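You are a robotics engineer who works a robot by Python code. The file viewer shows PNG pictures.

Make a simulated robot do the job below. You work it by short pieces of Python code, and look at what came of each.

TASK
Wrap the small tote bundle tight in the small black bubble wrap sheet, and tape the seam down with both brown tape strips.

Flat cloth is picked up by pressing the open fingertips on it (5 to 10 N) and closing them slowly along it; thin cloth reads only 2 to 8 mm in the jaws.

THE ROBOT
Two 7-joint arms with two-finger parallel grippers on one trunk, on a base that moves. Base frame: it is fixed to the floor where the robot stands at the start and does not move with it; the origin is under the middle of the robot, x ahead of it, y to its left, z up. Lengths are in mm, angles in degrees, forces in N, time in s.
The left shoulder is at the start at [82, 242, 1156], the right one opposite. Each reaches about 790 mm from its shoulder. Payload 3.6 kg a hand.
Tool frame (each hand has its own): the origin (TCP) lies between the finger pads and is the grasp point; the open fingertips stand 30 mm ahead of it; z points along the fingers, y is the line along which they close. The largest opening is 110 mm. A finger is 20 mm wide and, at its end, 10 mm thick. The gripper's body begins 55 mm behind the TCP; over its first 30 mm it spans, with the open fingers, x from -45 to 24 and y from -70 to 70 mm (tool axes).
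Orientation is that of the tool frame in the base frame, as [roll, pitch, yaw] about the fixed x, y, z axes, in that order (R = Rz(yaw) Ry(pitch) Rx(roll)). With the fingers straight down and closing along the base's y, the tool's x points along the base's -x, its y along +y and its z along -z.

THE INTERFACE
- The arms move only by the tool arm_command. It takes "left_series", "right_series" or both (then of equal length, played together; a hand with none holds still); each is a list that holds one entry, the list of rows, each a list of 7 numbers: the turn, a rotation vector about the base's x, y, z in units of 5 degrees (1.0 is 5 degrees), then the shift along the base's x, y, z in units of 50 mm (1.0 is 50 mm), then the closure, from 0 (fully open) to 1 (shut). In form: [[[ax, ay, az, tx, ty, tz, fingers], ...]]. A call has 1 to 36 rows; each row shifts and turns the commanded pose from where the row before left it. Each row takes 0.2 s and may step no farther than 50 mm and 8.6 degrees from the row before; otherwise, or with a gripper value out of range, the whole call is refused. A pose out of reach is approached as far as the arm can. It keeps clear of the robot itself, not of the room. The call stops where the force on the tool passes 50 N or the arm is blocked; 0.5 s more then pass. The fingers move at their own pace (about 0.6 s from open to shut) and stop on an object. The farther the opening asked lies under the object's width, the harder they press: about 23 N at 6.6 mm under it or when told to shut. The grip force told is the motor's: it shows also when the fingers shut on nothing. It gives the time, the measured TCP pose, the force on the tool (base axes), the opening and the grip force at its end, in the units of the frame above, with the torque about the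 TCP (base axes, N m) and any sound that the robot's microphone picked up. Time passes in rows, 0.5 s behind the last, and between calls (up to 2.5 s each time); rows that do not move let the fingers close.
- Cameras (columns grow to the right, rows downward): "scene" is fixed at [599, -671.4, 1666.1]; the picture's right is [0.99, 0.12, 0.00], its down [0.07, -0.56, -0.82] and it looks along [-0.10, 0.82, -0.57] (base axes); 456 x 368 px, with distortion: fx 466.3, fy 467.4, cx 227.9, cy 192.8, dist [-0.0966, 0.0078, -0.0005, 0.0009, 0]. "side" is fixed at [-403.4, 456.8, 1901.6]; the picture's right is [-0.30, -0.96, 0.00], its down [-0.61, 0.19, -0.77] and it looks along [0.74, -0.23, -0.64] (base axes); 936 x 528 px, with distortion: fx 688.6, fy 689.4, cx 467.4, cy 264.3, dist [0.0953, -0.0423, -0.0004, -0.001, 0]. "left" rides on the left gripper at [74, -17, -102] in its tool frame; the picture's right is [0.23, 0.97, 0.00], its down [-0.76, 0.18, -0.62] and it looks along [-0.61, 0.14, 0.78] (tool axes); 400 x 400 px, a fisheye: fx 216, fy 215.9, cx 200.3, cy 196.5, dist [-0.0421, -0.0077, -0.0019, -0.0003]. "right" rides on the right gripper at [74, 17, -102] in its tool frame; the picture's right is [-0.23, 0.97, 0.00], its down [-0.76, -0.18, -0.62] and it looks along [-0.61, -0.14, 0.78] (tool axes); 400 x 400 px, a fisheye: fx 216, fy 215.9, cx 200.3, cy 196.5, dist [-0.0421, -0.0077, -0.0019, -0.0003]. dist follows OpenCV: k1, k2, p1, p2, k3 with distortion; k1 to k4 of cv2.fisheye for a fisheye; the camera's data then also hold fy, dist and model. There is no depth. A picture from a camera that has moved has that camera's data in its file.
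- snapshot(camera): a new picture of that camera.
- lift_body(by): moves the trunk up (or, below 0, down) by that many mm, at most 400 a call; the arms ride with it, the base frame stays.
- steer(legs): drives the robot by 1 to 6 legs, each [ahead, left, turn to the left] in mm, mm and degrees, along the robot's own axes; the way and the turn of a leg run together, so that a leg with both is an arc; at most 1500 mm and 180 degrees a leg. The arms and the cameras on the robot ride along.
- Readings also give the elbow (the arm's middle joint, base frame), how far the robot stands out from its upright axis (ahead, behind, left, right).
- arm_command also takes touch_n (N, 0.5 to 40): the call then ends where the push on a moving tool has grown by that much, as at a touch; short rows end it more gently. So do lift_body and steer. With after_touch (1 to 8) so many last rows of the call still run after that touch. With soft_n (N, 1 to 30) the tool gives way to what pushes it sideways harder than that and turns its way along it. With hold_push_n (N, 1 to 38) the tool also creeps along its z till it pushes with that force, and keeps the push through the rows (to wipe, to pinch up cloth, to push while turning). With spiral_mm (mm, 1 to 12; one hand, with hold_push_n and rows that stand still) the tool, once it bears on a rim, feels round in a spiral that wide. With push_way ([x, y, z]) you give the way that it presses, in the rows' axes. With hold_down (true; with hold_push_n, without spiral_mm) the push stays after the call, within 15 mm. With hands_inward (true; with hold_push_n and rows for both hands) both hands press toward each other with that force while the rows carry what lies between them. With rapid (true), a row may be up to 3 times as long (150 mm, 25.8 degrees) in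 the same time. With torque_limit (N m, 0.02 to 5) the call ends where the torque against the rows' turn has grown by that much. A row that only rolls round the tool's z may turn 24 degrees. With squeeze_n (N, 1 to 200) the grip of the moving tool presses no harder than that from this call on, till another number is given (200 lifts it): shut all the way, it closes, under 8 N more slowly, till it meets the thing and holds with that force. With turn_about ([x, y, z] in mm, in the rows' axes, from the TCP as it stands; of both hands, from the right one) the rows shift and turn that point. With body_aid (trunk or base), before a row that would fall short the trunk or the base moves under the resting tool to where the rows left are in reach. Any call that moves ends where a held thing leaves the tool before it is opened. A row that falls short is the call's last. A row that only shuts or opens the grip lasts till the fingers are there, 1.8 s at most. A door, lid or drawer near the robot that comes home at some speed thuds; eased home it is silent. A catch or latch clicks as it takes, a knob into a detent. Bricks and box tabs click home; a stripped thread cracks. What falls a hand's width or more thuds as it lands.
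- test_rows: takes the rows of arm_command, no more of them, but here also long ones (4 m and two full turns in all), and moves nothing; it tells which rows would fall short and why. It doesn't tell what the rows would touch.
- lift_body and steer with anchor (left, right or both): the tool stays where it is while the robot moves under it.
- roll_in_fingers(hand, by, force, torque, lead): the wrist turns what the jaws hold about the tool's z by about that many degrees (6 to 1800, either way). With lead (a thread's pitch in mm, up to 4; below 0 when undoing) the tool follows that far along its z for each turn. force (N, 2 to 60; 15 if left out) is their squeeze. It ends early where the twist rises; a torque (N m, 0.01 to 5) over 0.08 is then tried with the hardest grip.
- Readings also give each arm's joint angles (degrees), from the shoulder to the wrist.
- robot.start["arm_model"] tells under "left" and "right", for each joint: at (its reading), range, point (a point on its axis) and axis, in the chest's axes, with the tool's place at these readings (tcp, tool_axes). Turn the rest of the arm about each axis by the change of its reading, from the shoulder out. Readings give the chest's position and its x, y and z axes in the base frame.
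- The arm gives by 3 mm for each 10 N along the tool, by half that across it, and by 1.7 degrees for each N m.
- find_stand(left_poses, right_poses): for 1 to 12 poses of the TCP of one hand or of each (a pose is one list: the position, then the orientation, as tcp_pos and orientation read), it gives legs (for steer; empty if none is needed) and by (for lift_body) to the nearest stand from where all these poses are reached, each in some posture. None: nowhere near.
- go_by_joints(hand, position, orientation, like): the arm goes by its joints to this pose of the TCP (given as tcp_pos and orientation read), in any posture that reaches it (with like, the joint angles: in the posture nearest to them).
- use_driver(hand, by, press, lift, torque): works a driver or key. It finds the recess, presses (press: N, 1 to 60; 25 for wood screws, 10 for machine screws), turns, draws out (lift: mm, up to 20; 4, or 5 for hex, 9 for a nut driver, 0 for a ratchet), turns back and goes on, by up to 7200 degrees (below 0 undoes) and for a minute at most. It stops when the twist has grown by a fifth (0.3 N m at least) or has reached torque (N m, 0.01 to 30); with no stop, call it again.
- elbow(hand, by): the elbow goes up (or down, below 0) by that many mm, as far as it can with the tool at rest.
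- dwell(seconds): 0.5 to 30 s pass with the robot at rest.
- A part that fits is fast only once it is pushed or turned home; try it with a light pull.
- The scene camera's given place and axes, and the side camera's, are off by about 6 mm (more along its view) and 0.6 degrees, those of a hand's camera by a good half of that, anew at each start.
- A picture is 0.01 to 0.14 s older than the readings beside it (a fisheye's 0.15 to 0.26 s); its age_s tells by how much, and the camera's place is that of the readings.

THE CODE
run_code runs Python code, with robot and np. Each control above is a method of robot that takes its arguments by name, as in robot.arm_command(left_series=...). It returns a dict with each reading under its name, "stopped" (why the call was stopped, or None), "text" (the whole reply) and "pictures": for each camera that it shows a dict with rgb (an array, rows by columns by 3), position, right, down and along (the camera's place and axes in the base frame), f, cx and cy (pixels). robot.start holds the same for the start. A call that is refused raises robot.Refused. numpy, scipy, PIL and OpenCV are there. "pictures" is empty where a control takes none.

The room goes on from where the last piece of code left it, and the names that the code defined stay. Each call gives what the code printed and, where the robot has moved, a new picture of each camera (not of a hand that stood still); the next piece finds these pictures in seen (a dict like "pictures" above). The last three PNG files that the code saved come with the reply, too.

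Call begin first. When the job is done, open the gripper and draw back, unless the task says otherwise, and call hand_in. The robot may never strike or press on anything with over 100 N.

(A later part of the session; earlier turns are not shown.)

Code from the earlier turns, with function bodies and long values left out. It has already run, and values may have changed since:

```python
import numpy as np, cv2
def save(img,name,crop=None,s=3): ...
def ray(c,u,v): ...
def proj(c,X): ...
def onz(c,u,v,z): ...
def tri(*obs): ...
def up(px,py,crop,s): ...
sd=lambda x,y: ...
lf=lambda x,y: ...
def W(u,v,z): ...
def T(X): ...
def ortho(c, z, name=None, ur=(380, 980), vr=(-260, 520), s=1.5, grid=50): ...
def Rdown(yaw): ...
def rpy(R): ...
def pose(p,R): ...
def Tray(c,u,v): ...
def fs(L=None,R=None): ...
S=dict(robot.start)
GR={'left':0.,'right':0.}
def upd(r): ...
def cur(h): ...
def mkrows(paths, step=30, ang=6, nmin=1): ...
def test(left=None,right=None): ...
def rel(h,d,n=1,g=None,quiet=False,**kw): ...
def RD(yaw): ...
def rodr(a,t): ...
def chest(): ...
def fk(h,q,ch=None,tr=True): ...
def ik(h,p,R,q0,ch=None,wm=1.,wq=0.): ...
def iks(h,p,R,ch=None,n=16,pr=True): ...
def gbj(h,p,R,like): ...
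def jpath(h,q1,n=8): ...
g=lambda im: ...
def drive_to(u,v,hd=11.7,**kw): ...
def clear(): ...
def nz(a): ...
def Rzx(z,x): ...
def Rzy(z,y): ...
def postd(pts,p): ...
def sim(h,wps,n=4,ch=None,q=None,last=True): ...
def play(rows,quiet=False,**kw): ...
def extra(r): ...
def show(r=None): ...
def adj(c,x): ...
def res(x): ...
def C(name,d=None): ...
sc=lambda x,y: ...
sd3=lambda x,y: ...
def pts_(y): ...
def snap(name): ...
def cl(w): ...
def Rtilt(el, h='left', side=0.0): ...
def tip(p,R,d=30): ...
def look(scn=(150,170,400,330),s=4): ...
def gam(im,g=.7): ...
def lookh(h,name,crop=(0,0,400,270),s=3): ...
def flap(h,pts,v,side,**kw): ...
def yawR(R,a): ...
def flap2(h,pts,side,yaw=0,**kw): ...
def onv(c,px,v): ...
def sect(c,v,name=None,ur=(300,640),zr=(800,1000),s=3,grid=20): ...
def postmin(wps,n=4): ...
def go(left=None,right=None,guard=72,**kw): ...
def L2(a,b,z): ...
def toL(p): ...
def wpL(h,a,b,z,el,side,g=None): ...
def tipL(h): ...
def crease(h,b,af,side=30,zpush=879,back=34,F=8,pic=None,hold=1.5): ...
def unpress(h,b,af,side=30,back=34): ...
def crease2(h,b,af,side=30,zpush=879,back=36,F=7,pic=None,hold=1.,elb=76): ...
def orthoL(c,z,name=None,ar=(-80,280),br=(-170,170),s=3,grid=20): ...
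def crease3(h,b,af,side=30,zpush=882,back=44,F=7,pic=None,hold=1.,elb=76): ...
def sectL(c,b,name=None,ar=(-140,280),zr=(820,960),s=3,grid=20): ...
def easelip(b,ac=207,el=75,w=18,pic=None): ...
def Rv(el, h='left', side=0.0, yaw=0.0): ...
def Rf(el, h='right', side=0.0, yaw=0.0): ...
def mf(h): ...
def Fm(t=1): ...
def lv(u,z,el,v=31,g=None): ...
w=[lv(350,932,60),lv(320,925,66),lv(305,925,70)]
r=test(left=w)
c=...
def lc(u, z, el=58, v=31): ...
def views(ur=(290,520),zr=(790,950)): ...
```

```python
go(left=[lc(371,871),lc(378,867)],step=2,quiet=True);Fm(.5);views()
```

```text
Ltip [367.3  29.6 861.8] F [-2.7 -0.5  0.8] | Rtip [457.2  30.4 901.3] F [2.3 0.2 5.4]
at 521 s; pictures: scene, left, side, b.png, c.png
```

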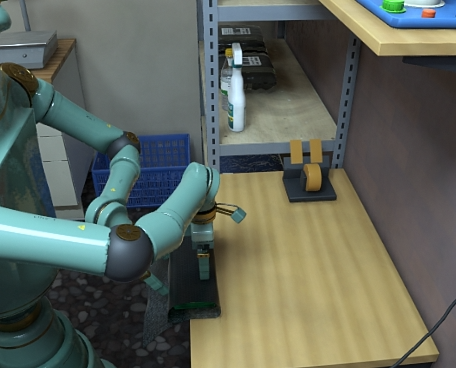

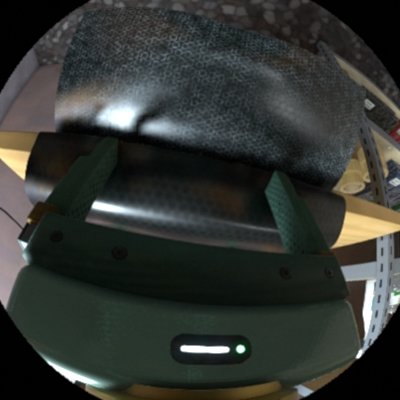

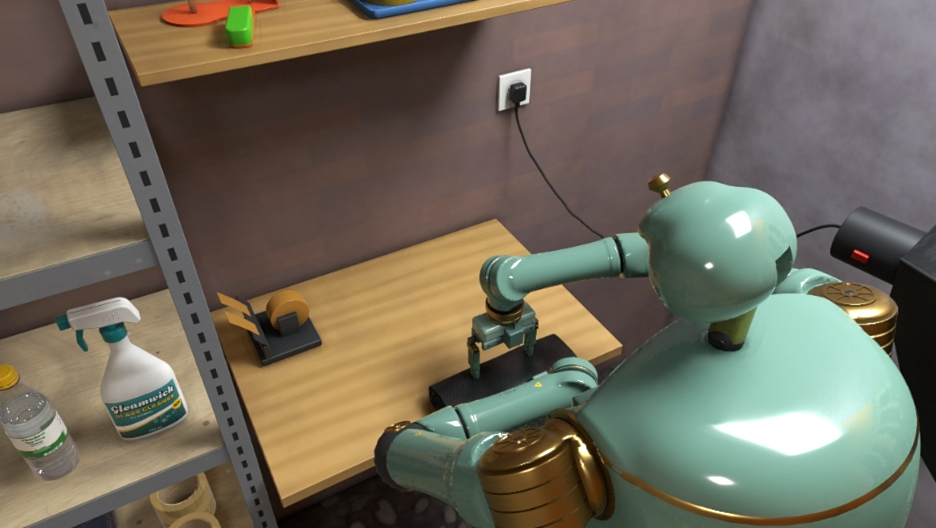

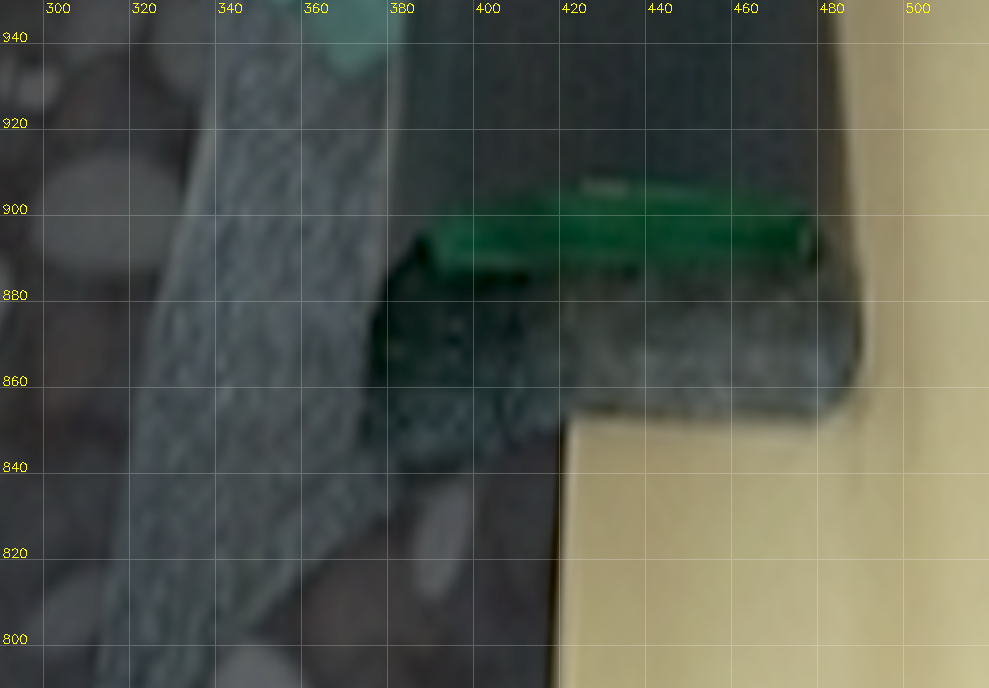

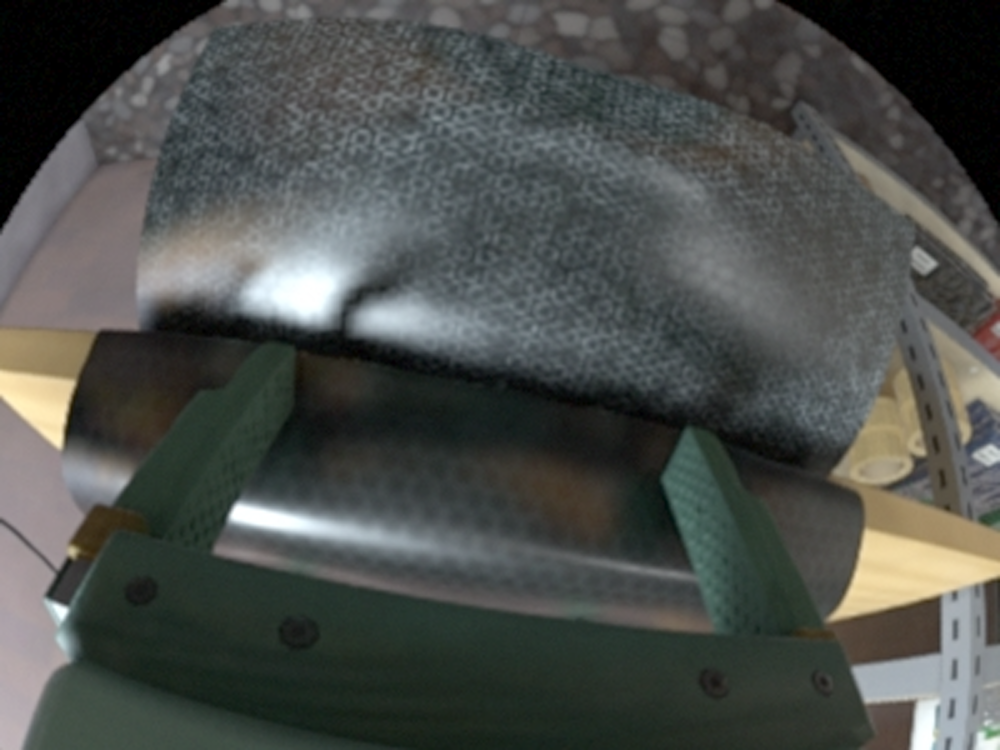

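```python
rel('right',(0,0,0),3,hold_push_n=8,hold_down=True,quiet=True)
rel('left',(0,0,-6),4,quiet=True);Fm(.5)
rel('left',(0.5,0,-6),4,quiet=True);Fm(.5)
views()
```

```text
Ltip [366.7  30.3 855.8] F [-2.9 -0.1  1.2] | Rtip [457.2  30.4 901.2] F [1.8 0.5 7.6]
Ltip [369.1  29.9 848.9] F [-0.   0.  -0.2] | Rtip [457.3  30.4 901.2] F [0.8 0.6 7.4]
at 525 s; pictures: scene, left, side, b.png, c.png
```

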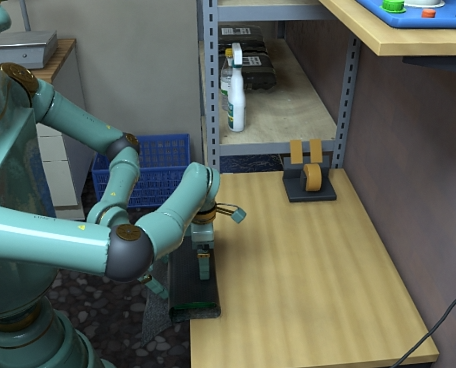

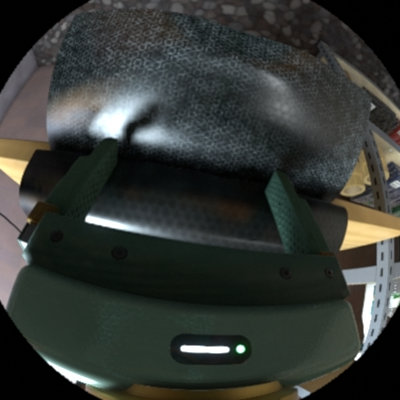

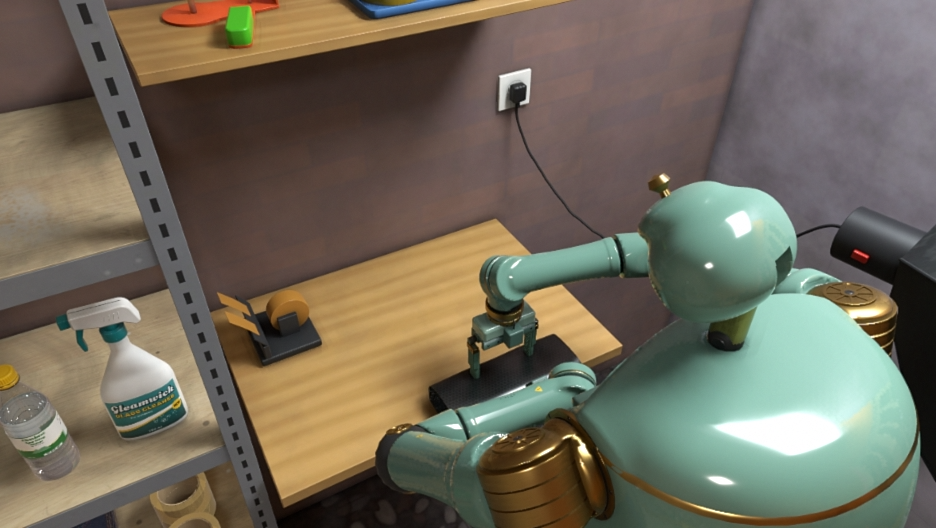

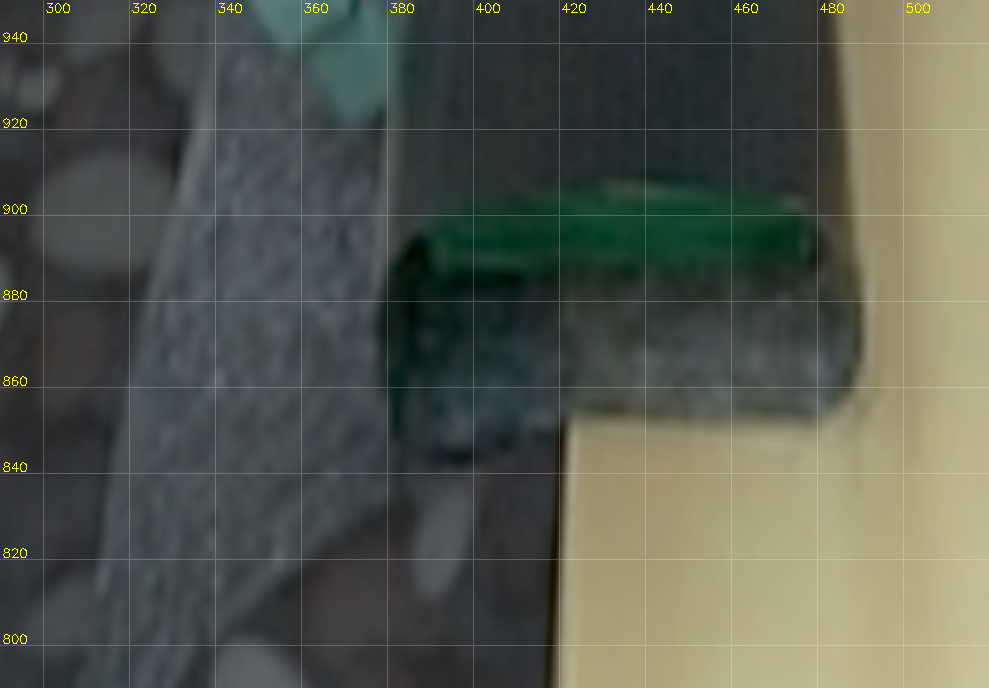

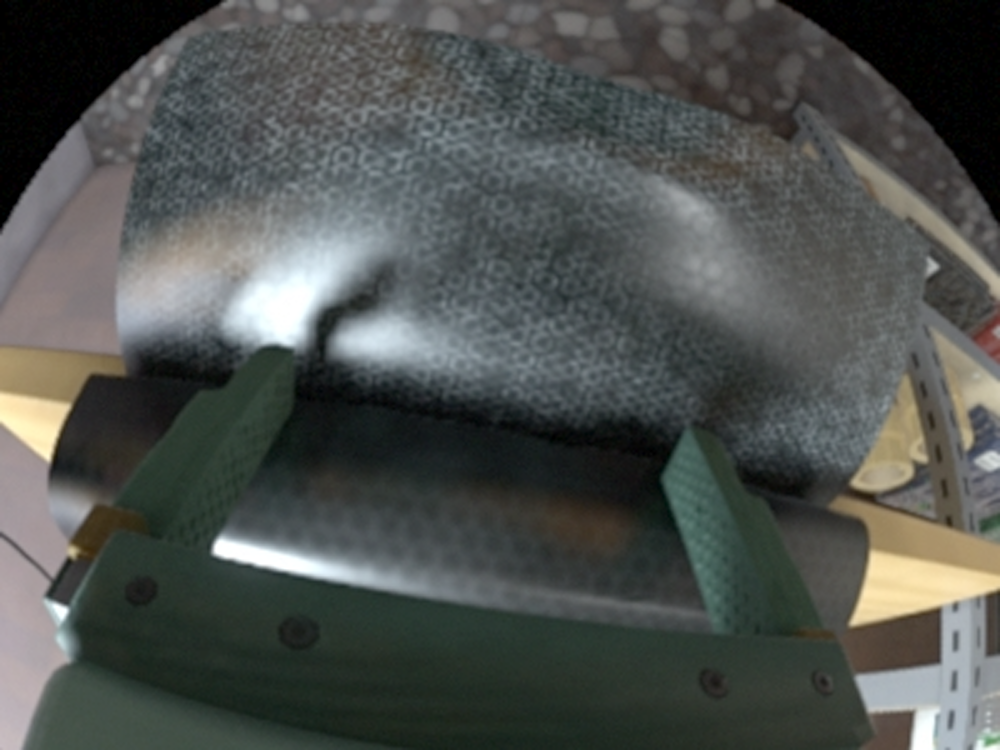

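```python
def both(dl,dr,n,**kw):
    dl=W(*dl);dr=W(*dr)
    return play({'left':[[0,0,0]+[float(x) for x in dl/n/50]+[GR['left']]]*n,'right':[[0,0,0]+[float(x) for x in dr/n/50]+[GR['right']]]*n},True,**kw)
rel('left',(4,0,0),3,quiet=True);Fm(.5)
for k in range(2):
    both((11,0,1.5),(10,0,0),8);Fm(.5)
views()
```

```text
Ltip [371.8  29.6 850. ] F [-3.3 -0.4 -0.5] | Rtip [457.4  30.4 901.2] F [2.1 0.5 7.7]
Ltip [380.7  30.5 851.3] F [-4.8 -0.6 -0.3] | Rtip [469.4  30.1 903.2] F [2.3 0.2 9.7]
Ltip [392.7  30.2 852.1] F [-5.4  0.7 -1.9] | Rtip [479.8  31.3 902. ] F [ 3.4 -0.8  9.6]
at 531 s; pictures: scene, right, left, side, b.png, c.png
```

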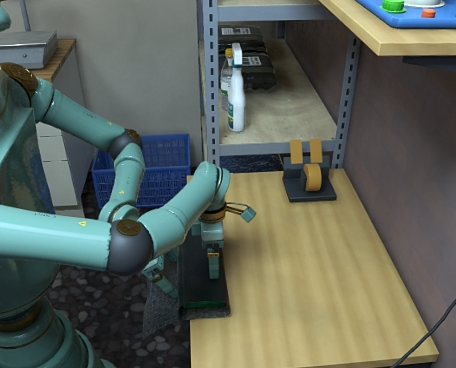

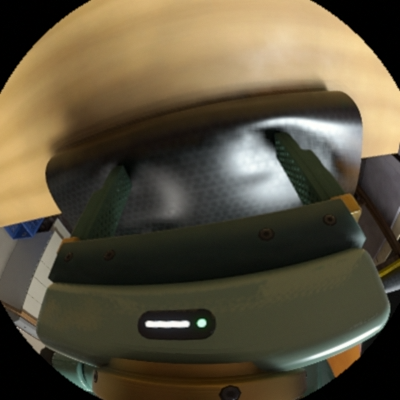

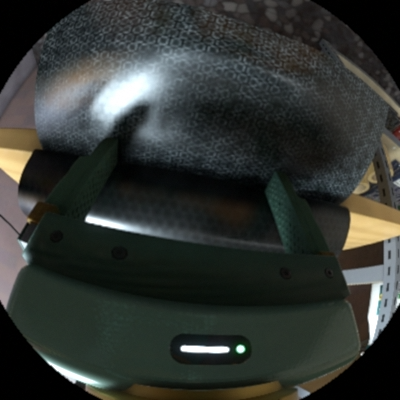

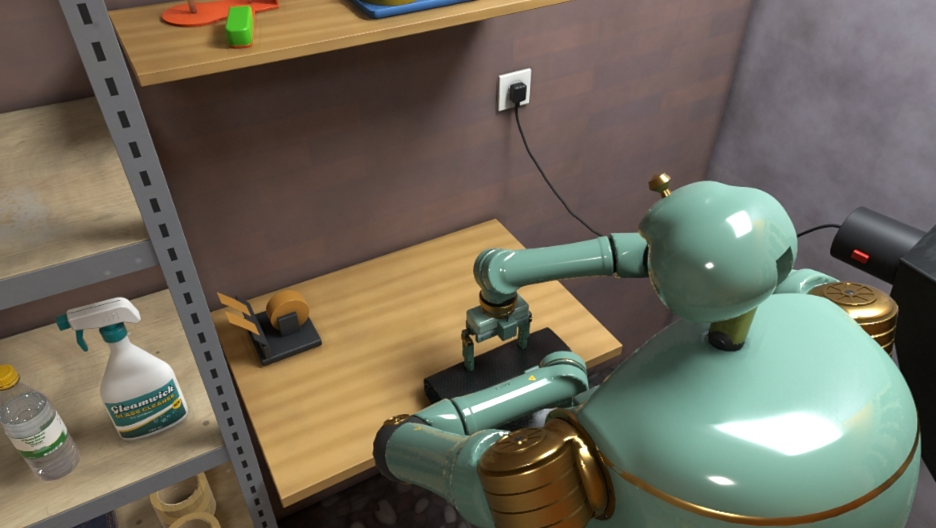

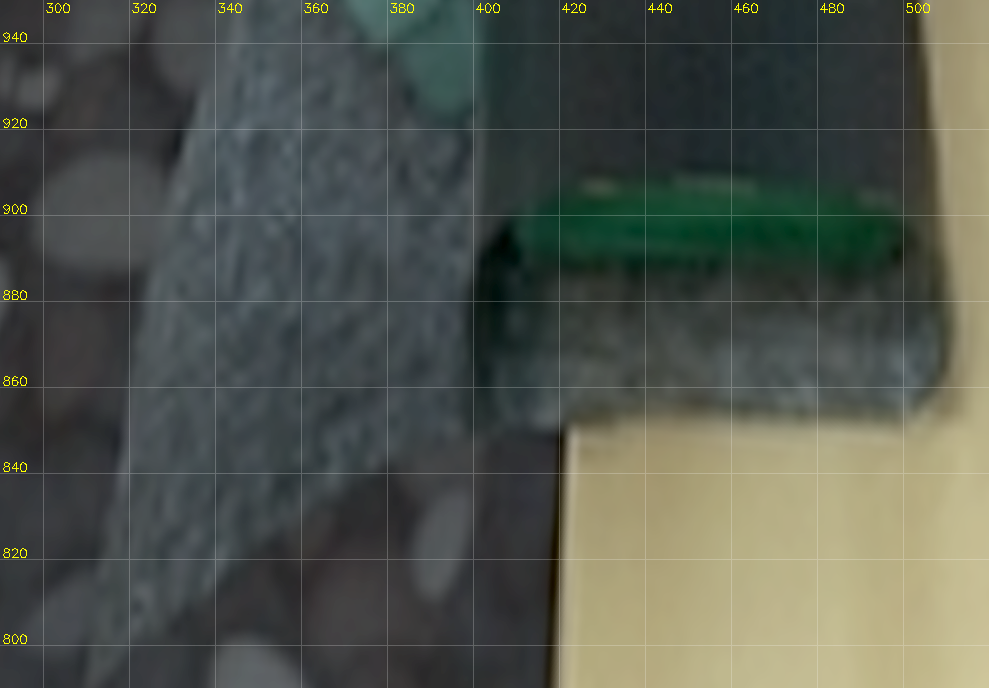

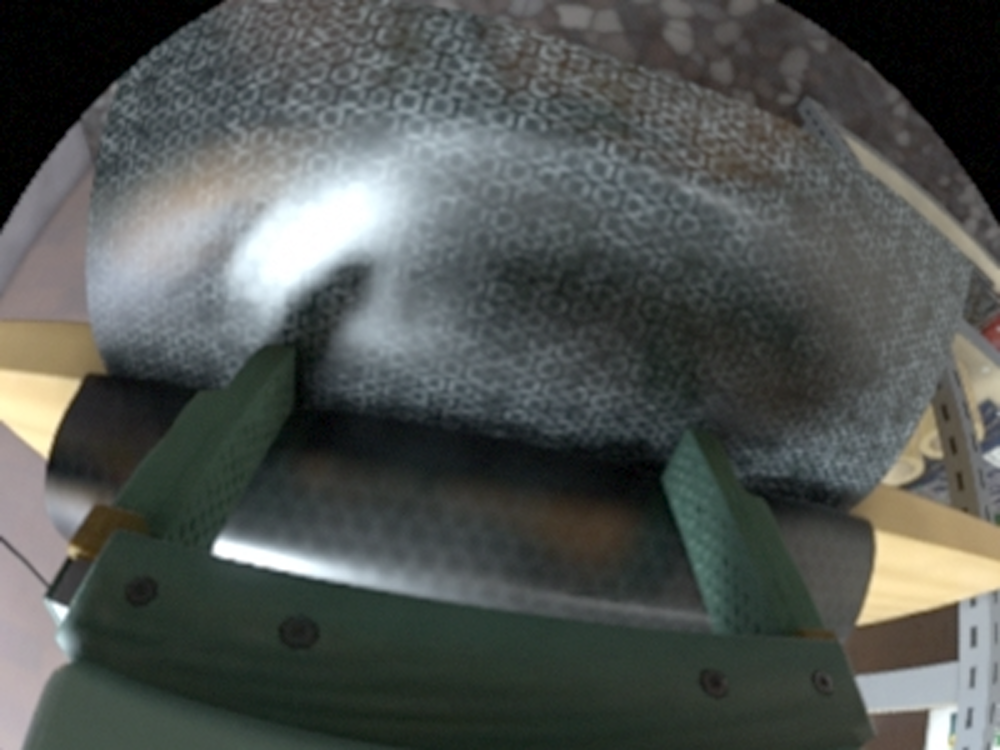

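```python
rel('left',(-7,0,2),4,quiet=True);Fm(.5)
rel('left',(0,0,11),4,quiet=True);Fm(.5)
rel('left',(8,0,0),4,touch_n=3,quiet=True);Fm(.5)
for k in range(2):
    both((12,0,0),(11,0,0),8);Fm(.5)
views()
```

```text
Ltip [387.6  29.8 854.9] F [-0.4 -0.   0. ] | Rtip [479.4  31.3 902. ] F [ 1.5 -0.5  9.6]
Ltip [387.8  29.1 865.8] F [-0.3  0.1 -0.3] | Rtip [479.4  31.4 902. ] F [ 1.7 -0.6  9.8]
>> stopped in row 3 (left hand): the force on the tool changed by as much as was asked; the commanded pose now lies on the row's line, as far along as the tool got
Ltip [388.1  29.8 865.8] F [-1.4  0.1 -0.2] | Rtip [479.9  31.3 902.4] F [ 0.7 -0.2  2.3]
Ltip [402.2  30.9 867. ] F [-1.1  0.   0. ] | Rtip [489.2  30.3 903.3] F [0.4 0.1 1.5]
Ltip [414.5  29.5 865.6] F [-1.4  0.6  0.1] | Rtip [501.7  32.4 903.7] F [0.9 0.2 1.6]
at 541 s; pictures: scene, right, left, side, b.png, c.png
```

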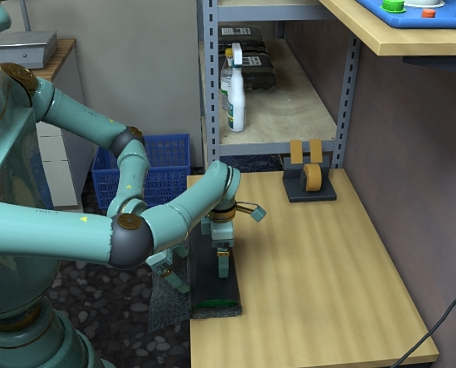

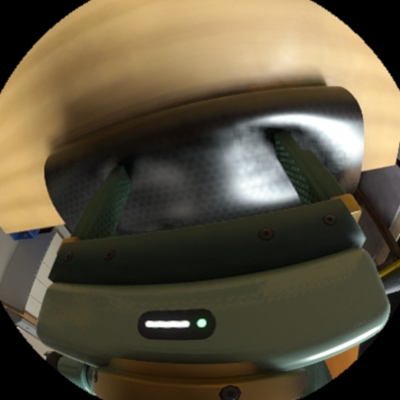

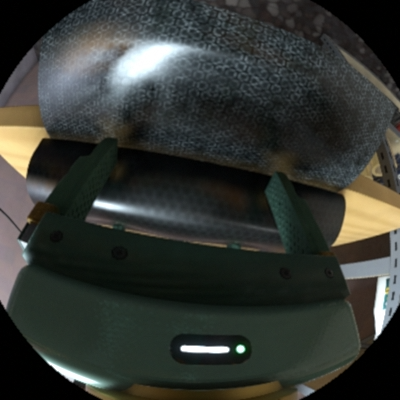

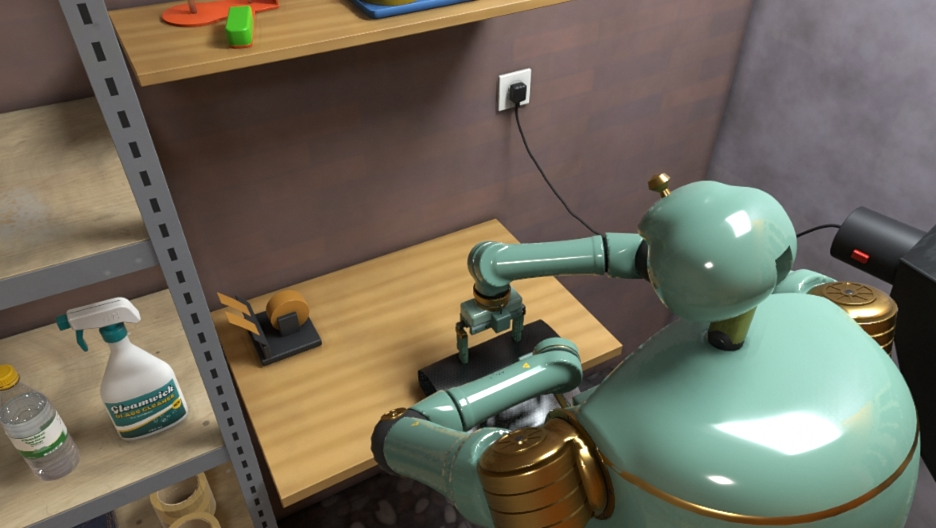

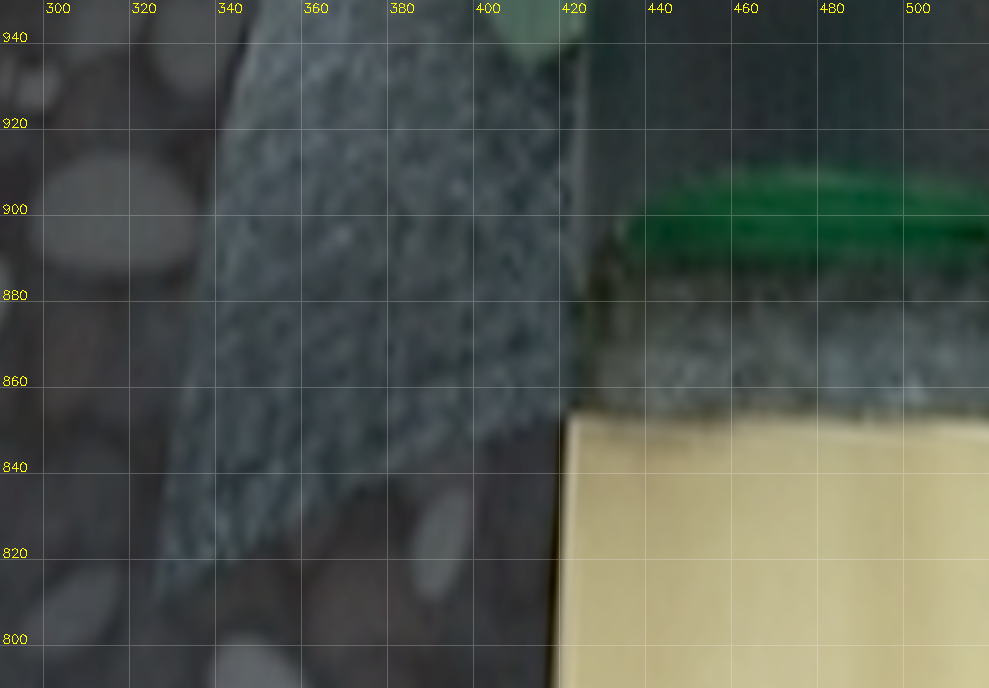

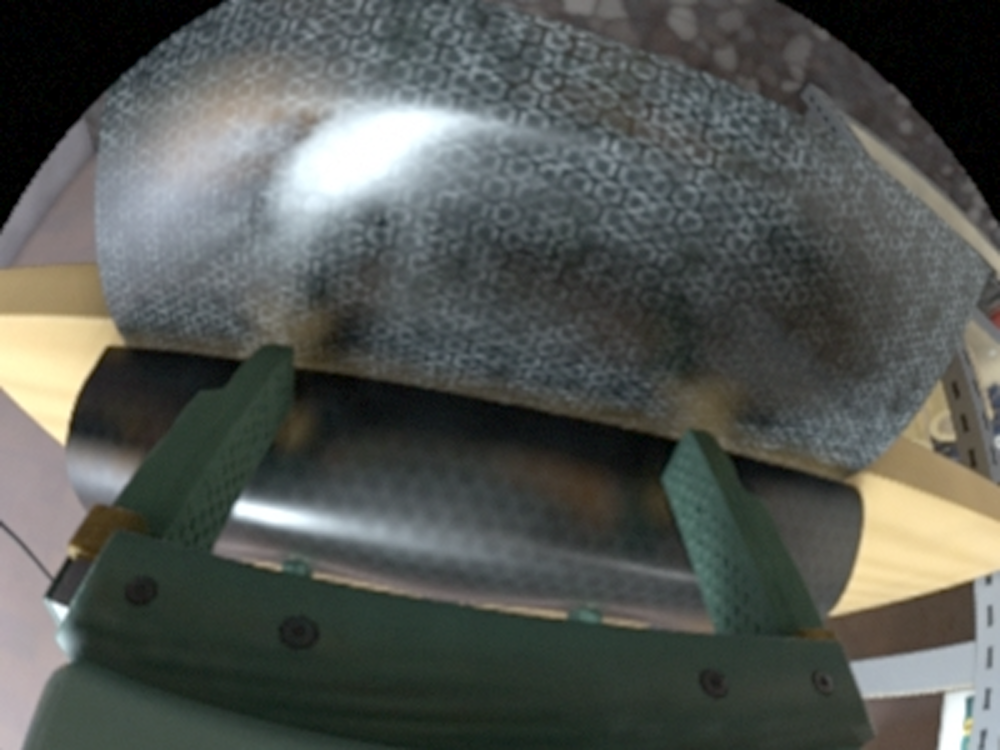

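```python
rel('right',(0,0,0),4,hold_push_n=7,hold_down=True,quiet=True)
go(left=[lv(400,872,58),lv(350,885,60)],step=6,quiet=True);Fm(.5)
c=snap('scene');sect(c,-107,'b.png',ur=(300,550),zr=(790,950),s=4,grid=20);lookh('left','c.png',(0,0,400,300),2.5)
for el in (55,45,35):
    print('el',el);test(left=[lv(308,870,65),lv(305,790,max(el,55)),lv(340,785,el),lv(335,830,el),lv(350,880,el)])
```

```text
Ltip [350.9  31.1 886.3] F [ 0.1 -0.2  0.2] | Rtip [501.9  32.5 903.4] F [ 0.3 -0.9  7.2]
el 55
every row is in reach
el 45
every row is in reach
el 35
left hand would fall short: row 9, 10 (row 9: the arm would meet the robot's body; short by 11.0 mm and 0.0 degrees; the last pose is in reach with the trunk moved by 50.0 mm; with body_aid the robot looks for a place from which the rows are in reach)
at 545 s; pictures: scene, left, side, b.png, c.png
```

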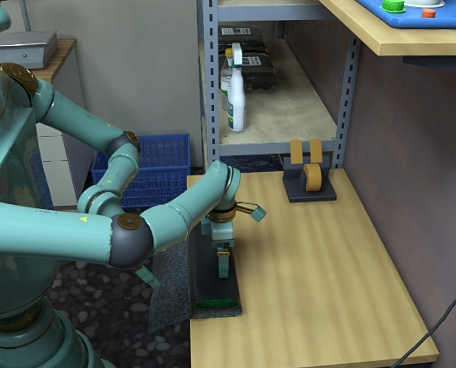

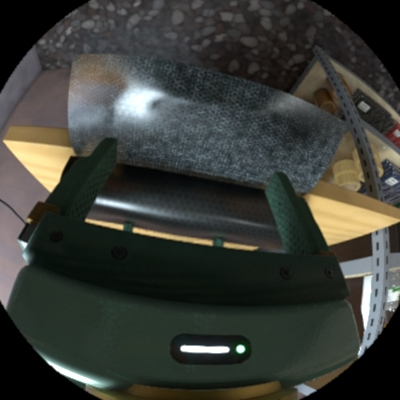

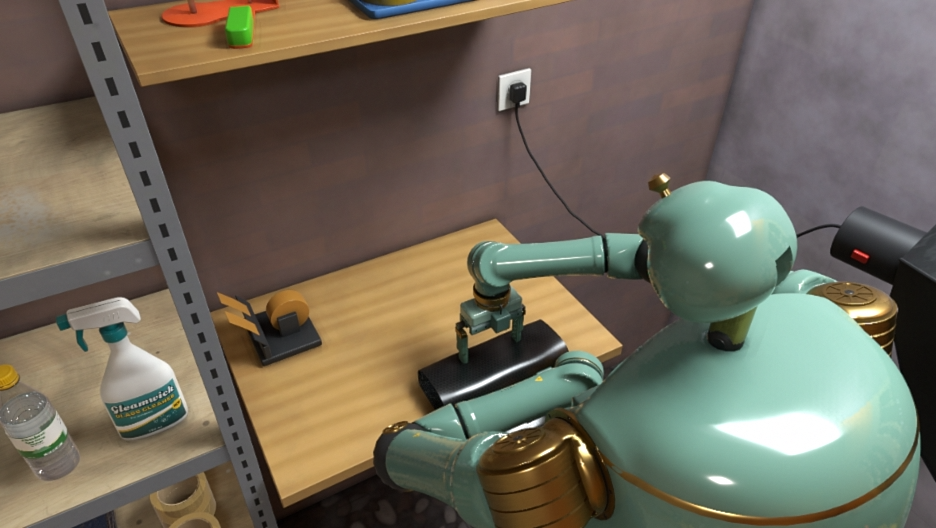

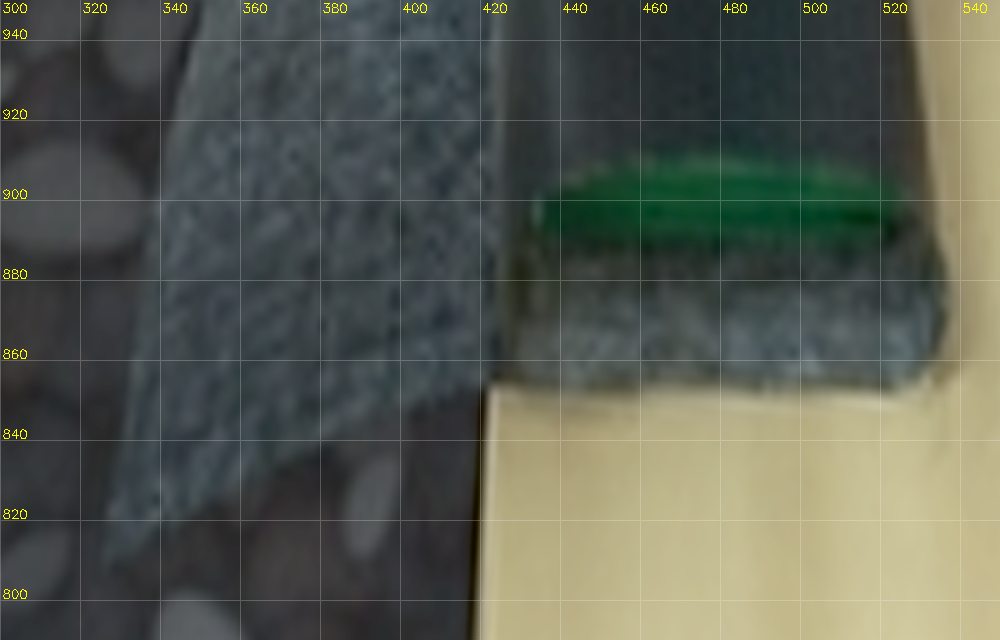

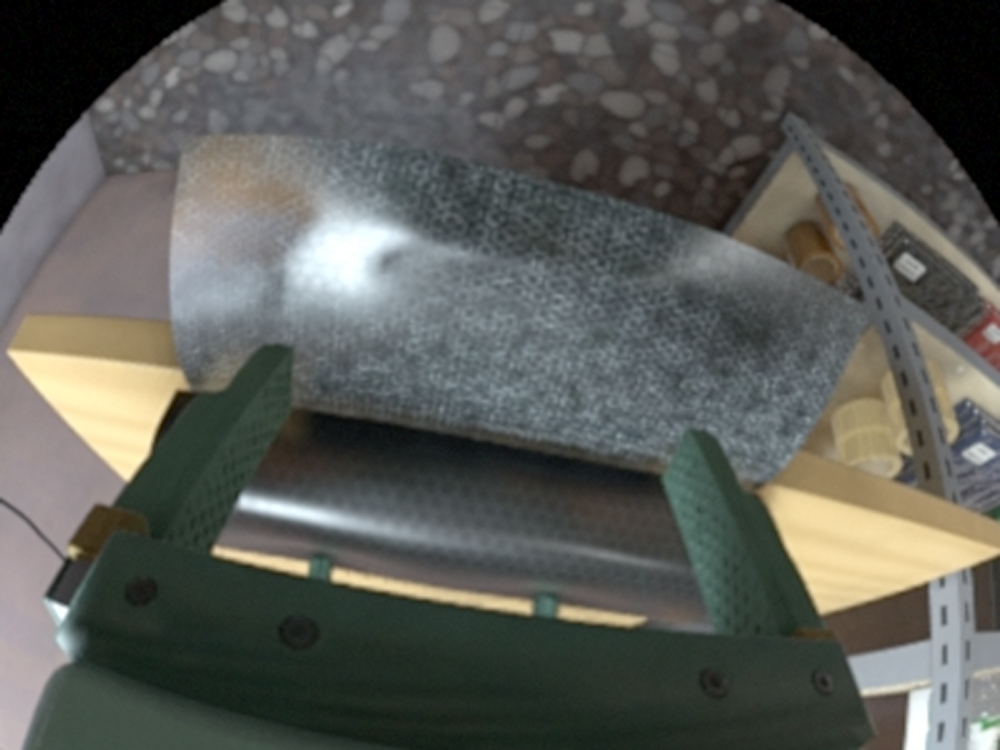

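```python
w=[lv(308,875,65),lv(303,800,58),lv(318,783,50),lv(342,780,42)]
r=test(left=w)
if 'every row' in r['text']:
    go(left=w,step=8,ang=3,quiet=True);Fm(.5)
    c=snap('scene');sect(c,-107,'b.png',ur=(270,520),zr=(770,930),s=4,grid=20);lookh('left','c.png',(0,0,400,300),2.5)
```

```text
every row is in reach
Ltip [341.5  31.4 777.1] F [-0.1  0.1  0.1] | Rtip [501.9  32.5 903.4] F [-0.3 -0.7  5.6]
at 551 s; pictures: scene, left, side, b.png, c.png
```

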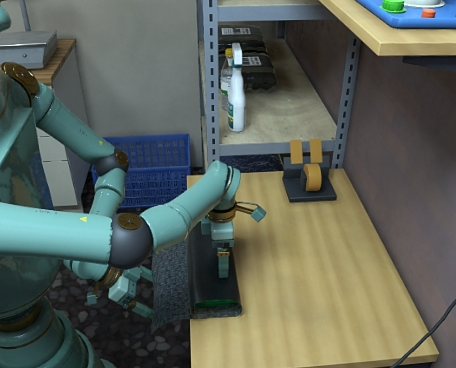

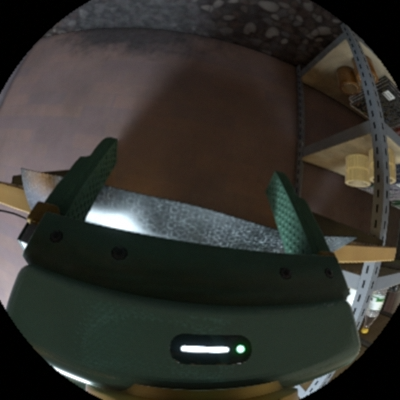

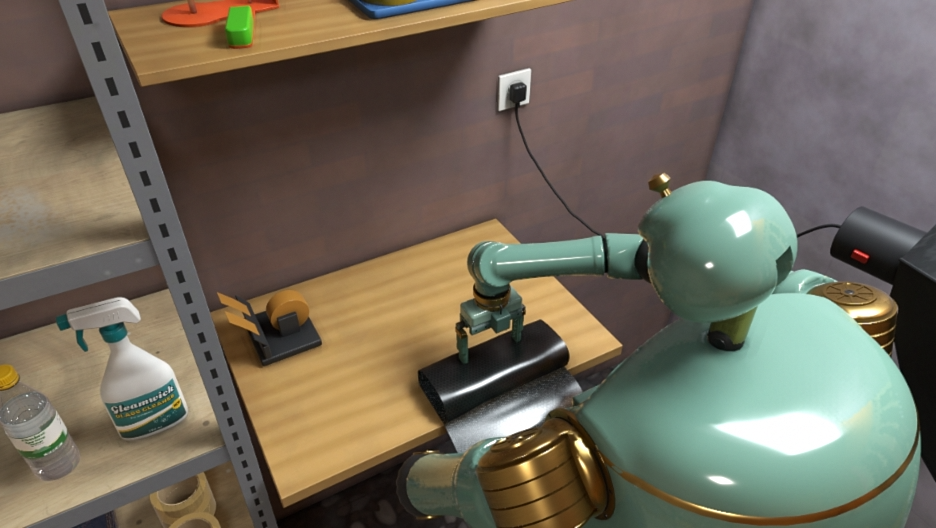

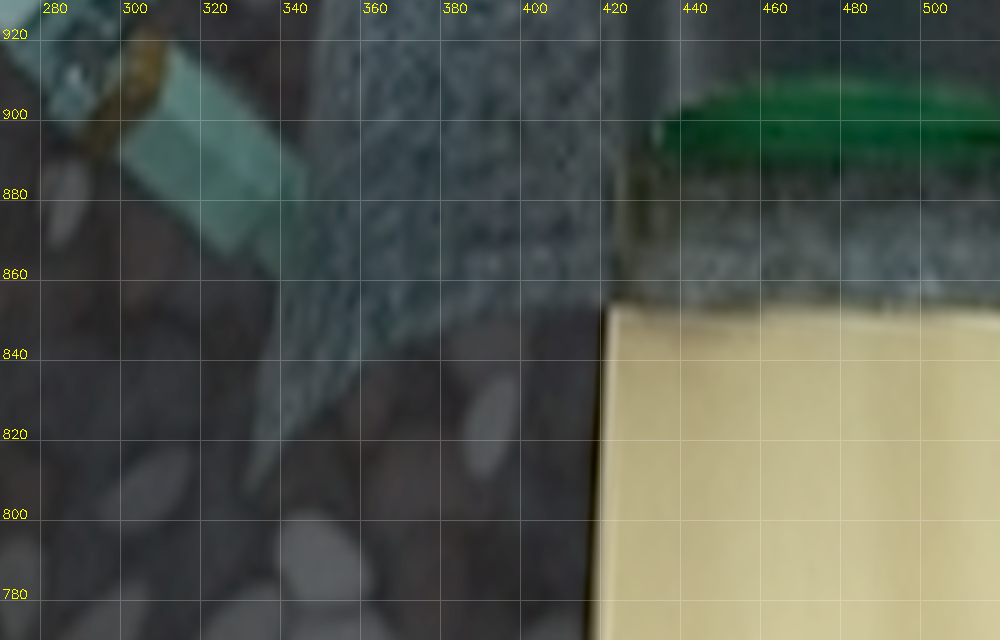

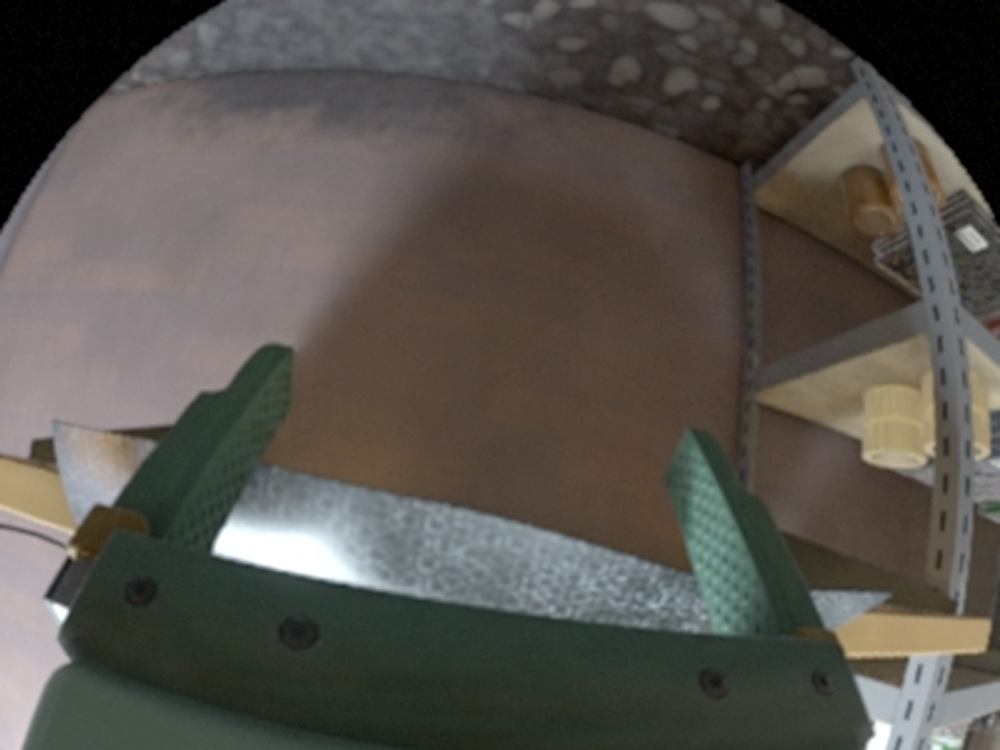

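```python
w=[lv(334,802,42),lv(332,830,42),lv(336,858,40),lv(347,884,36),lv(364,905,32),lv(384,918,28)]
r=test(left=w)
if 'every row' in r['text']:
    go(left=w,step=6,ang=3,quiet=True);Fm(.5)
    c=snap('scene');sect(c,-107,'b.png',ur=(300,550),zr=(830,990),s=4,grid=20);lookh('left','c.png',(0,0,400,300),2.5)
```

```text
left hand would fall short: row 3, 4 (row 3: the arm would meet the robot's body; short by 20.0 mm and 1.0 degrees; another posture of the arm reaches the last pose; with body_aid the robot looks for a place from which the rows are in reach)
at 551 s; pictures: scene, side
```

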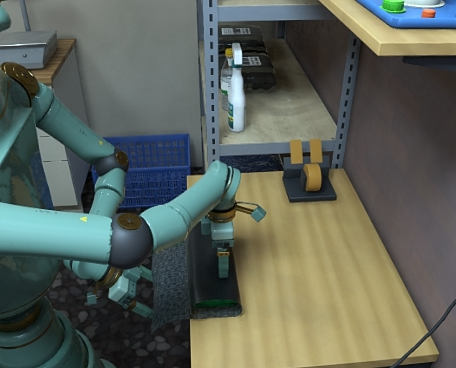

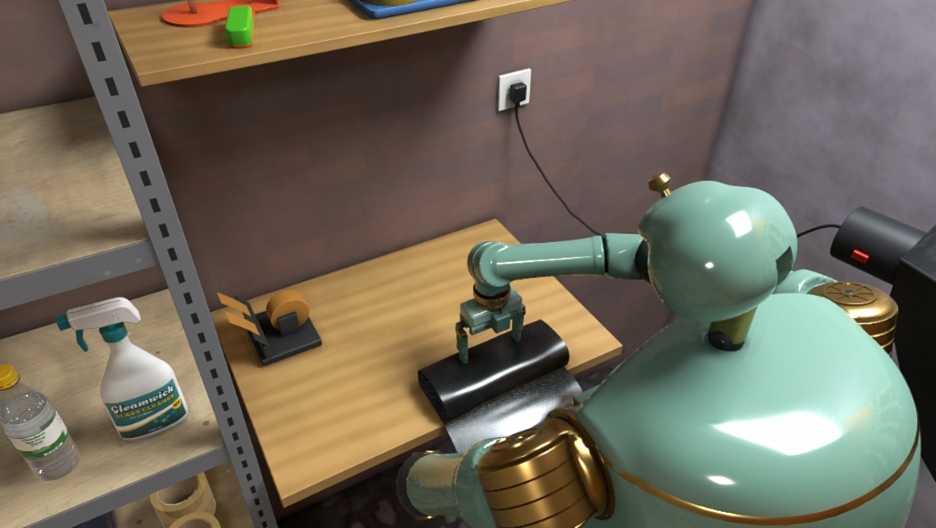

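```python
ok=False
for els in ([44,45,45,44,41,38],[45,47,48,47,45,42],[46,50,52,52,50,46]):
    w=[lv(u,z,e) for (u,z),e in zip([(334,802),(331,829),(334,856),(344,882),(361,903),(381,917)],els)]
    r=test(left=w)
    if 'every row' in r['text']: ok=True;break
if ok:
    print(els)
    go(left=w,step=6,ang=3,quiet=True);Fm(.5)
    c=snap('scene');sect(c,-107,'b.png',ur=(300,550),zr=(830,990),s=4,grid=20);lookh('left','c.png',(0,0,400,300),2.5)
```

```text
left hand would fall short: row 3, 4 (row 3: the arm would meet the robot's body; short by 15.0 mm and 0.0 degrees; another posture of the arm reaches the last pose; with body_aid the robot looks for a place from which the rows are in reach)
every row is in reach
[45, 47, 48, 47, 45, 42]
Ltip [381.   30.5 917.3] F [ 0.  -0.2 -0.3] | Rtip [501.9  32.5 903.4] F [-0.1 -0.9  5.9]
at 559 s; pictures: scene, left, side, b.png, c.png
```

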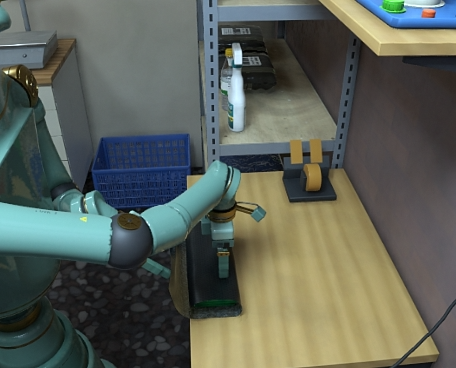

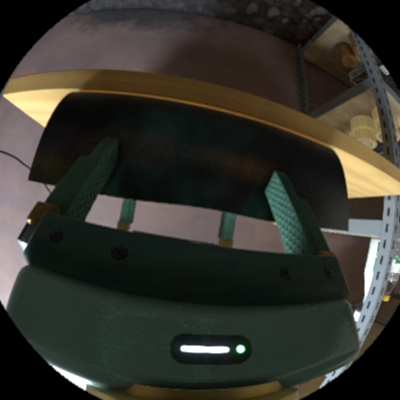

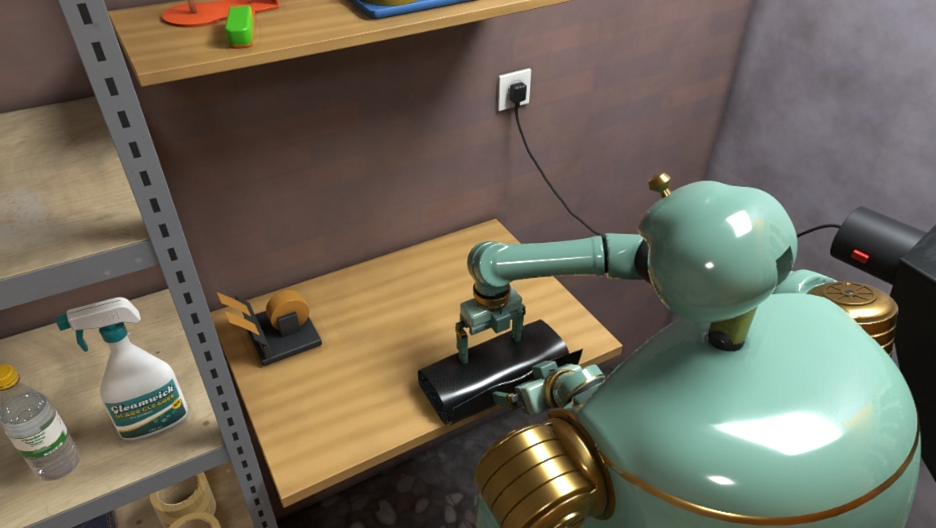

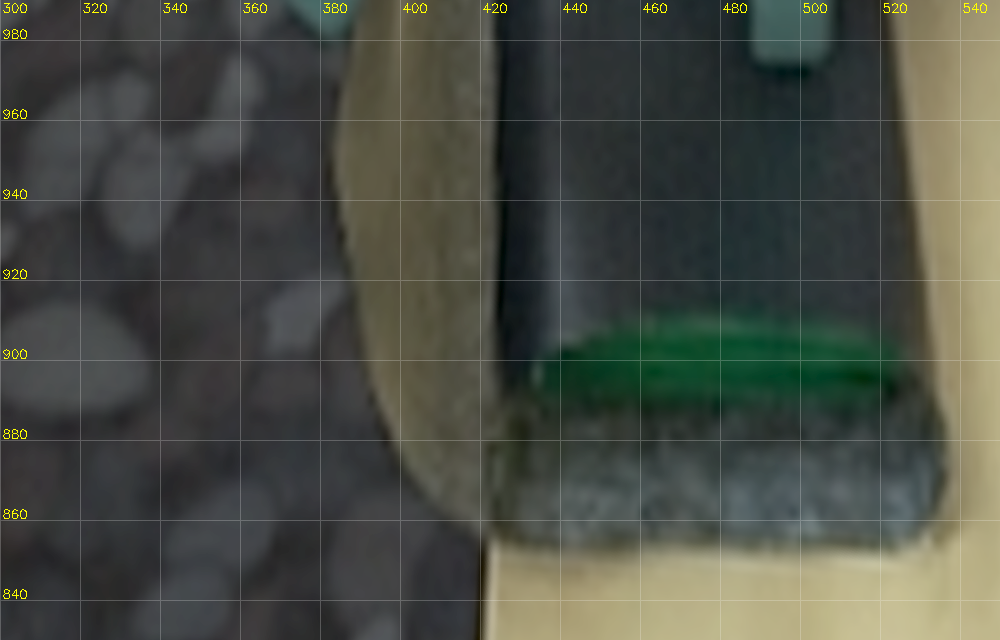

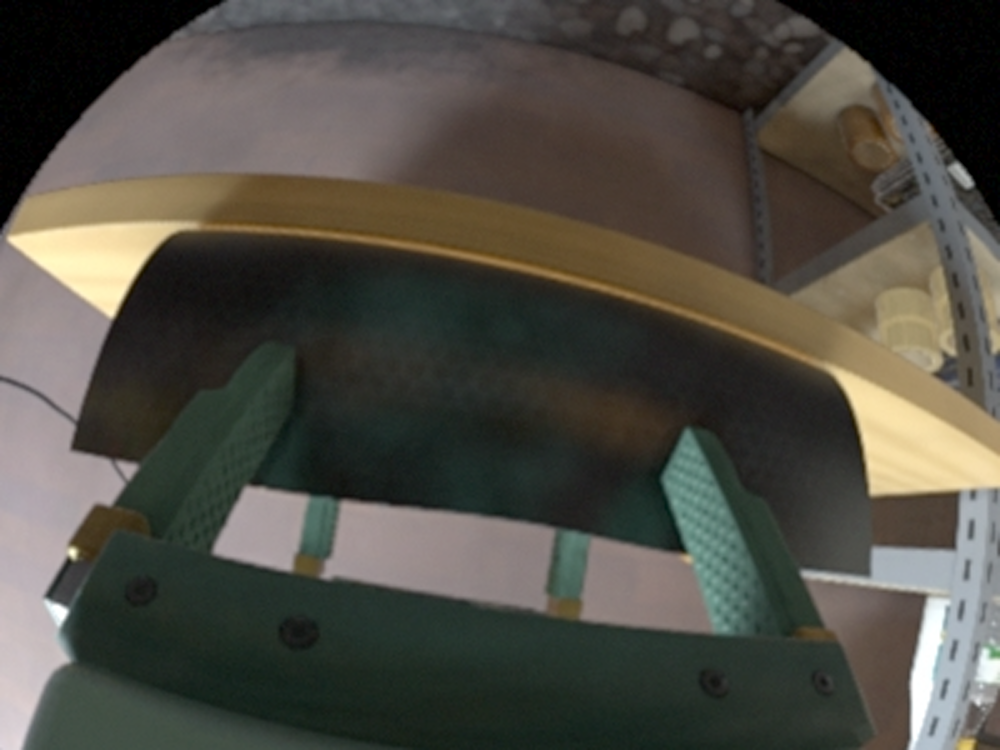

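```python
show();clear()
w=[lc(396,912,40),lc(408,895,40),lc(417,884,40),lc(421,900,40),lv(426,904,40),lv(437,914,40),lv(470,915,40)]
r=test(left=w)
if 'every row' in r['text']:
    rel('right',(0,0,0),4,hold_push_n=10,hold_down=True,quiet=True)
    go(left=w[:2]+[lc(414,884,40)],step=4,ang=3,quiet=True);Fm(.5)
    for k in range(5):
        if T(S['left_mean force'])[0]<-1.5: break
        rel('left',(2.5,0,0),2,quiet=True);Fm(.5)
    c=snap('scene');sect(c,-107,'b.png',ur=(340,560),zr=(830,990),s=4.5,grid=20);lookh('left','c.png',(0,0,400,300),2.5)
```

```text
L [358.7  30.3 937.4] z [ 0.74  0.01 -0.67] y [-0.  1.  0.] F [-0.3 -0.5  0.3] w 109.9 gf 0.0 elb [ 88. 259. 948.] q [  14    3  -57  118    6 -112   86]
R [501.9  32.5 933.4] z [-0.  0. -1.] y [ 0. -1. -0.] F [ 0.9 -0.3  6. ] w 109.6 gf 0.2 elb [ 326. -198. 1169.] q [ 79   2 -88  59 106 -99 -91]
 post dist (axis) 465.0
 right min v -217.0
every row is in reach
Ltip [408.8  31.7 876. ] F [-0.4  0.2  0.3] | Rtip [501.8  32.6 903.2] F [ 0.  -1.4  9.8]
Ltip [410.2  31.7 875.1] F [-0.5 -0.5 -0. ] | Rtip [501.9  32.5 903.2] F [-0.3 -1.2  9.8]
Ltip [413.4  30.7 876.7] F [-1.   0.5  0. ] | Rtip [501.9  32.5 903.2] F [-0.2 -1.5 10.2]
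Ltip [415.   32.1 875.7] F [-3.4 -0.  -0.4] | Rtip [502.1  32.6 903.2] F [ 1.2 -0.9  9.9]
at 568 s; pictures: scene, left, side, b.png, c.png
```

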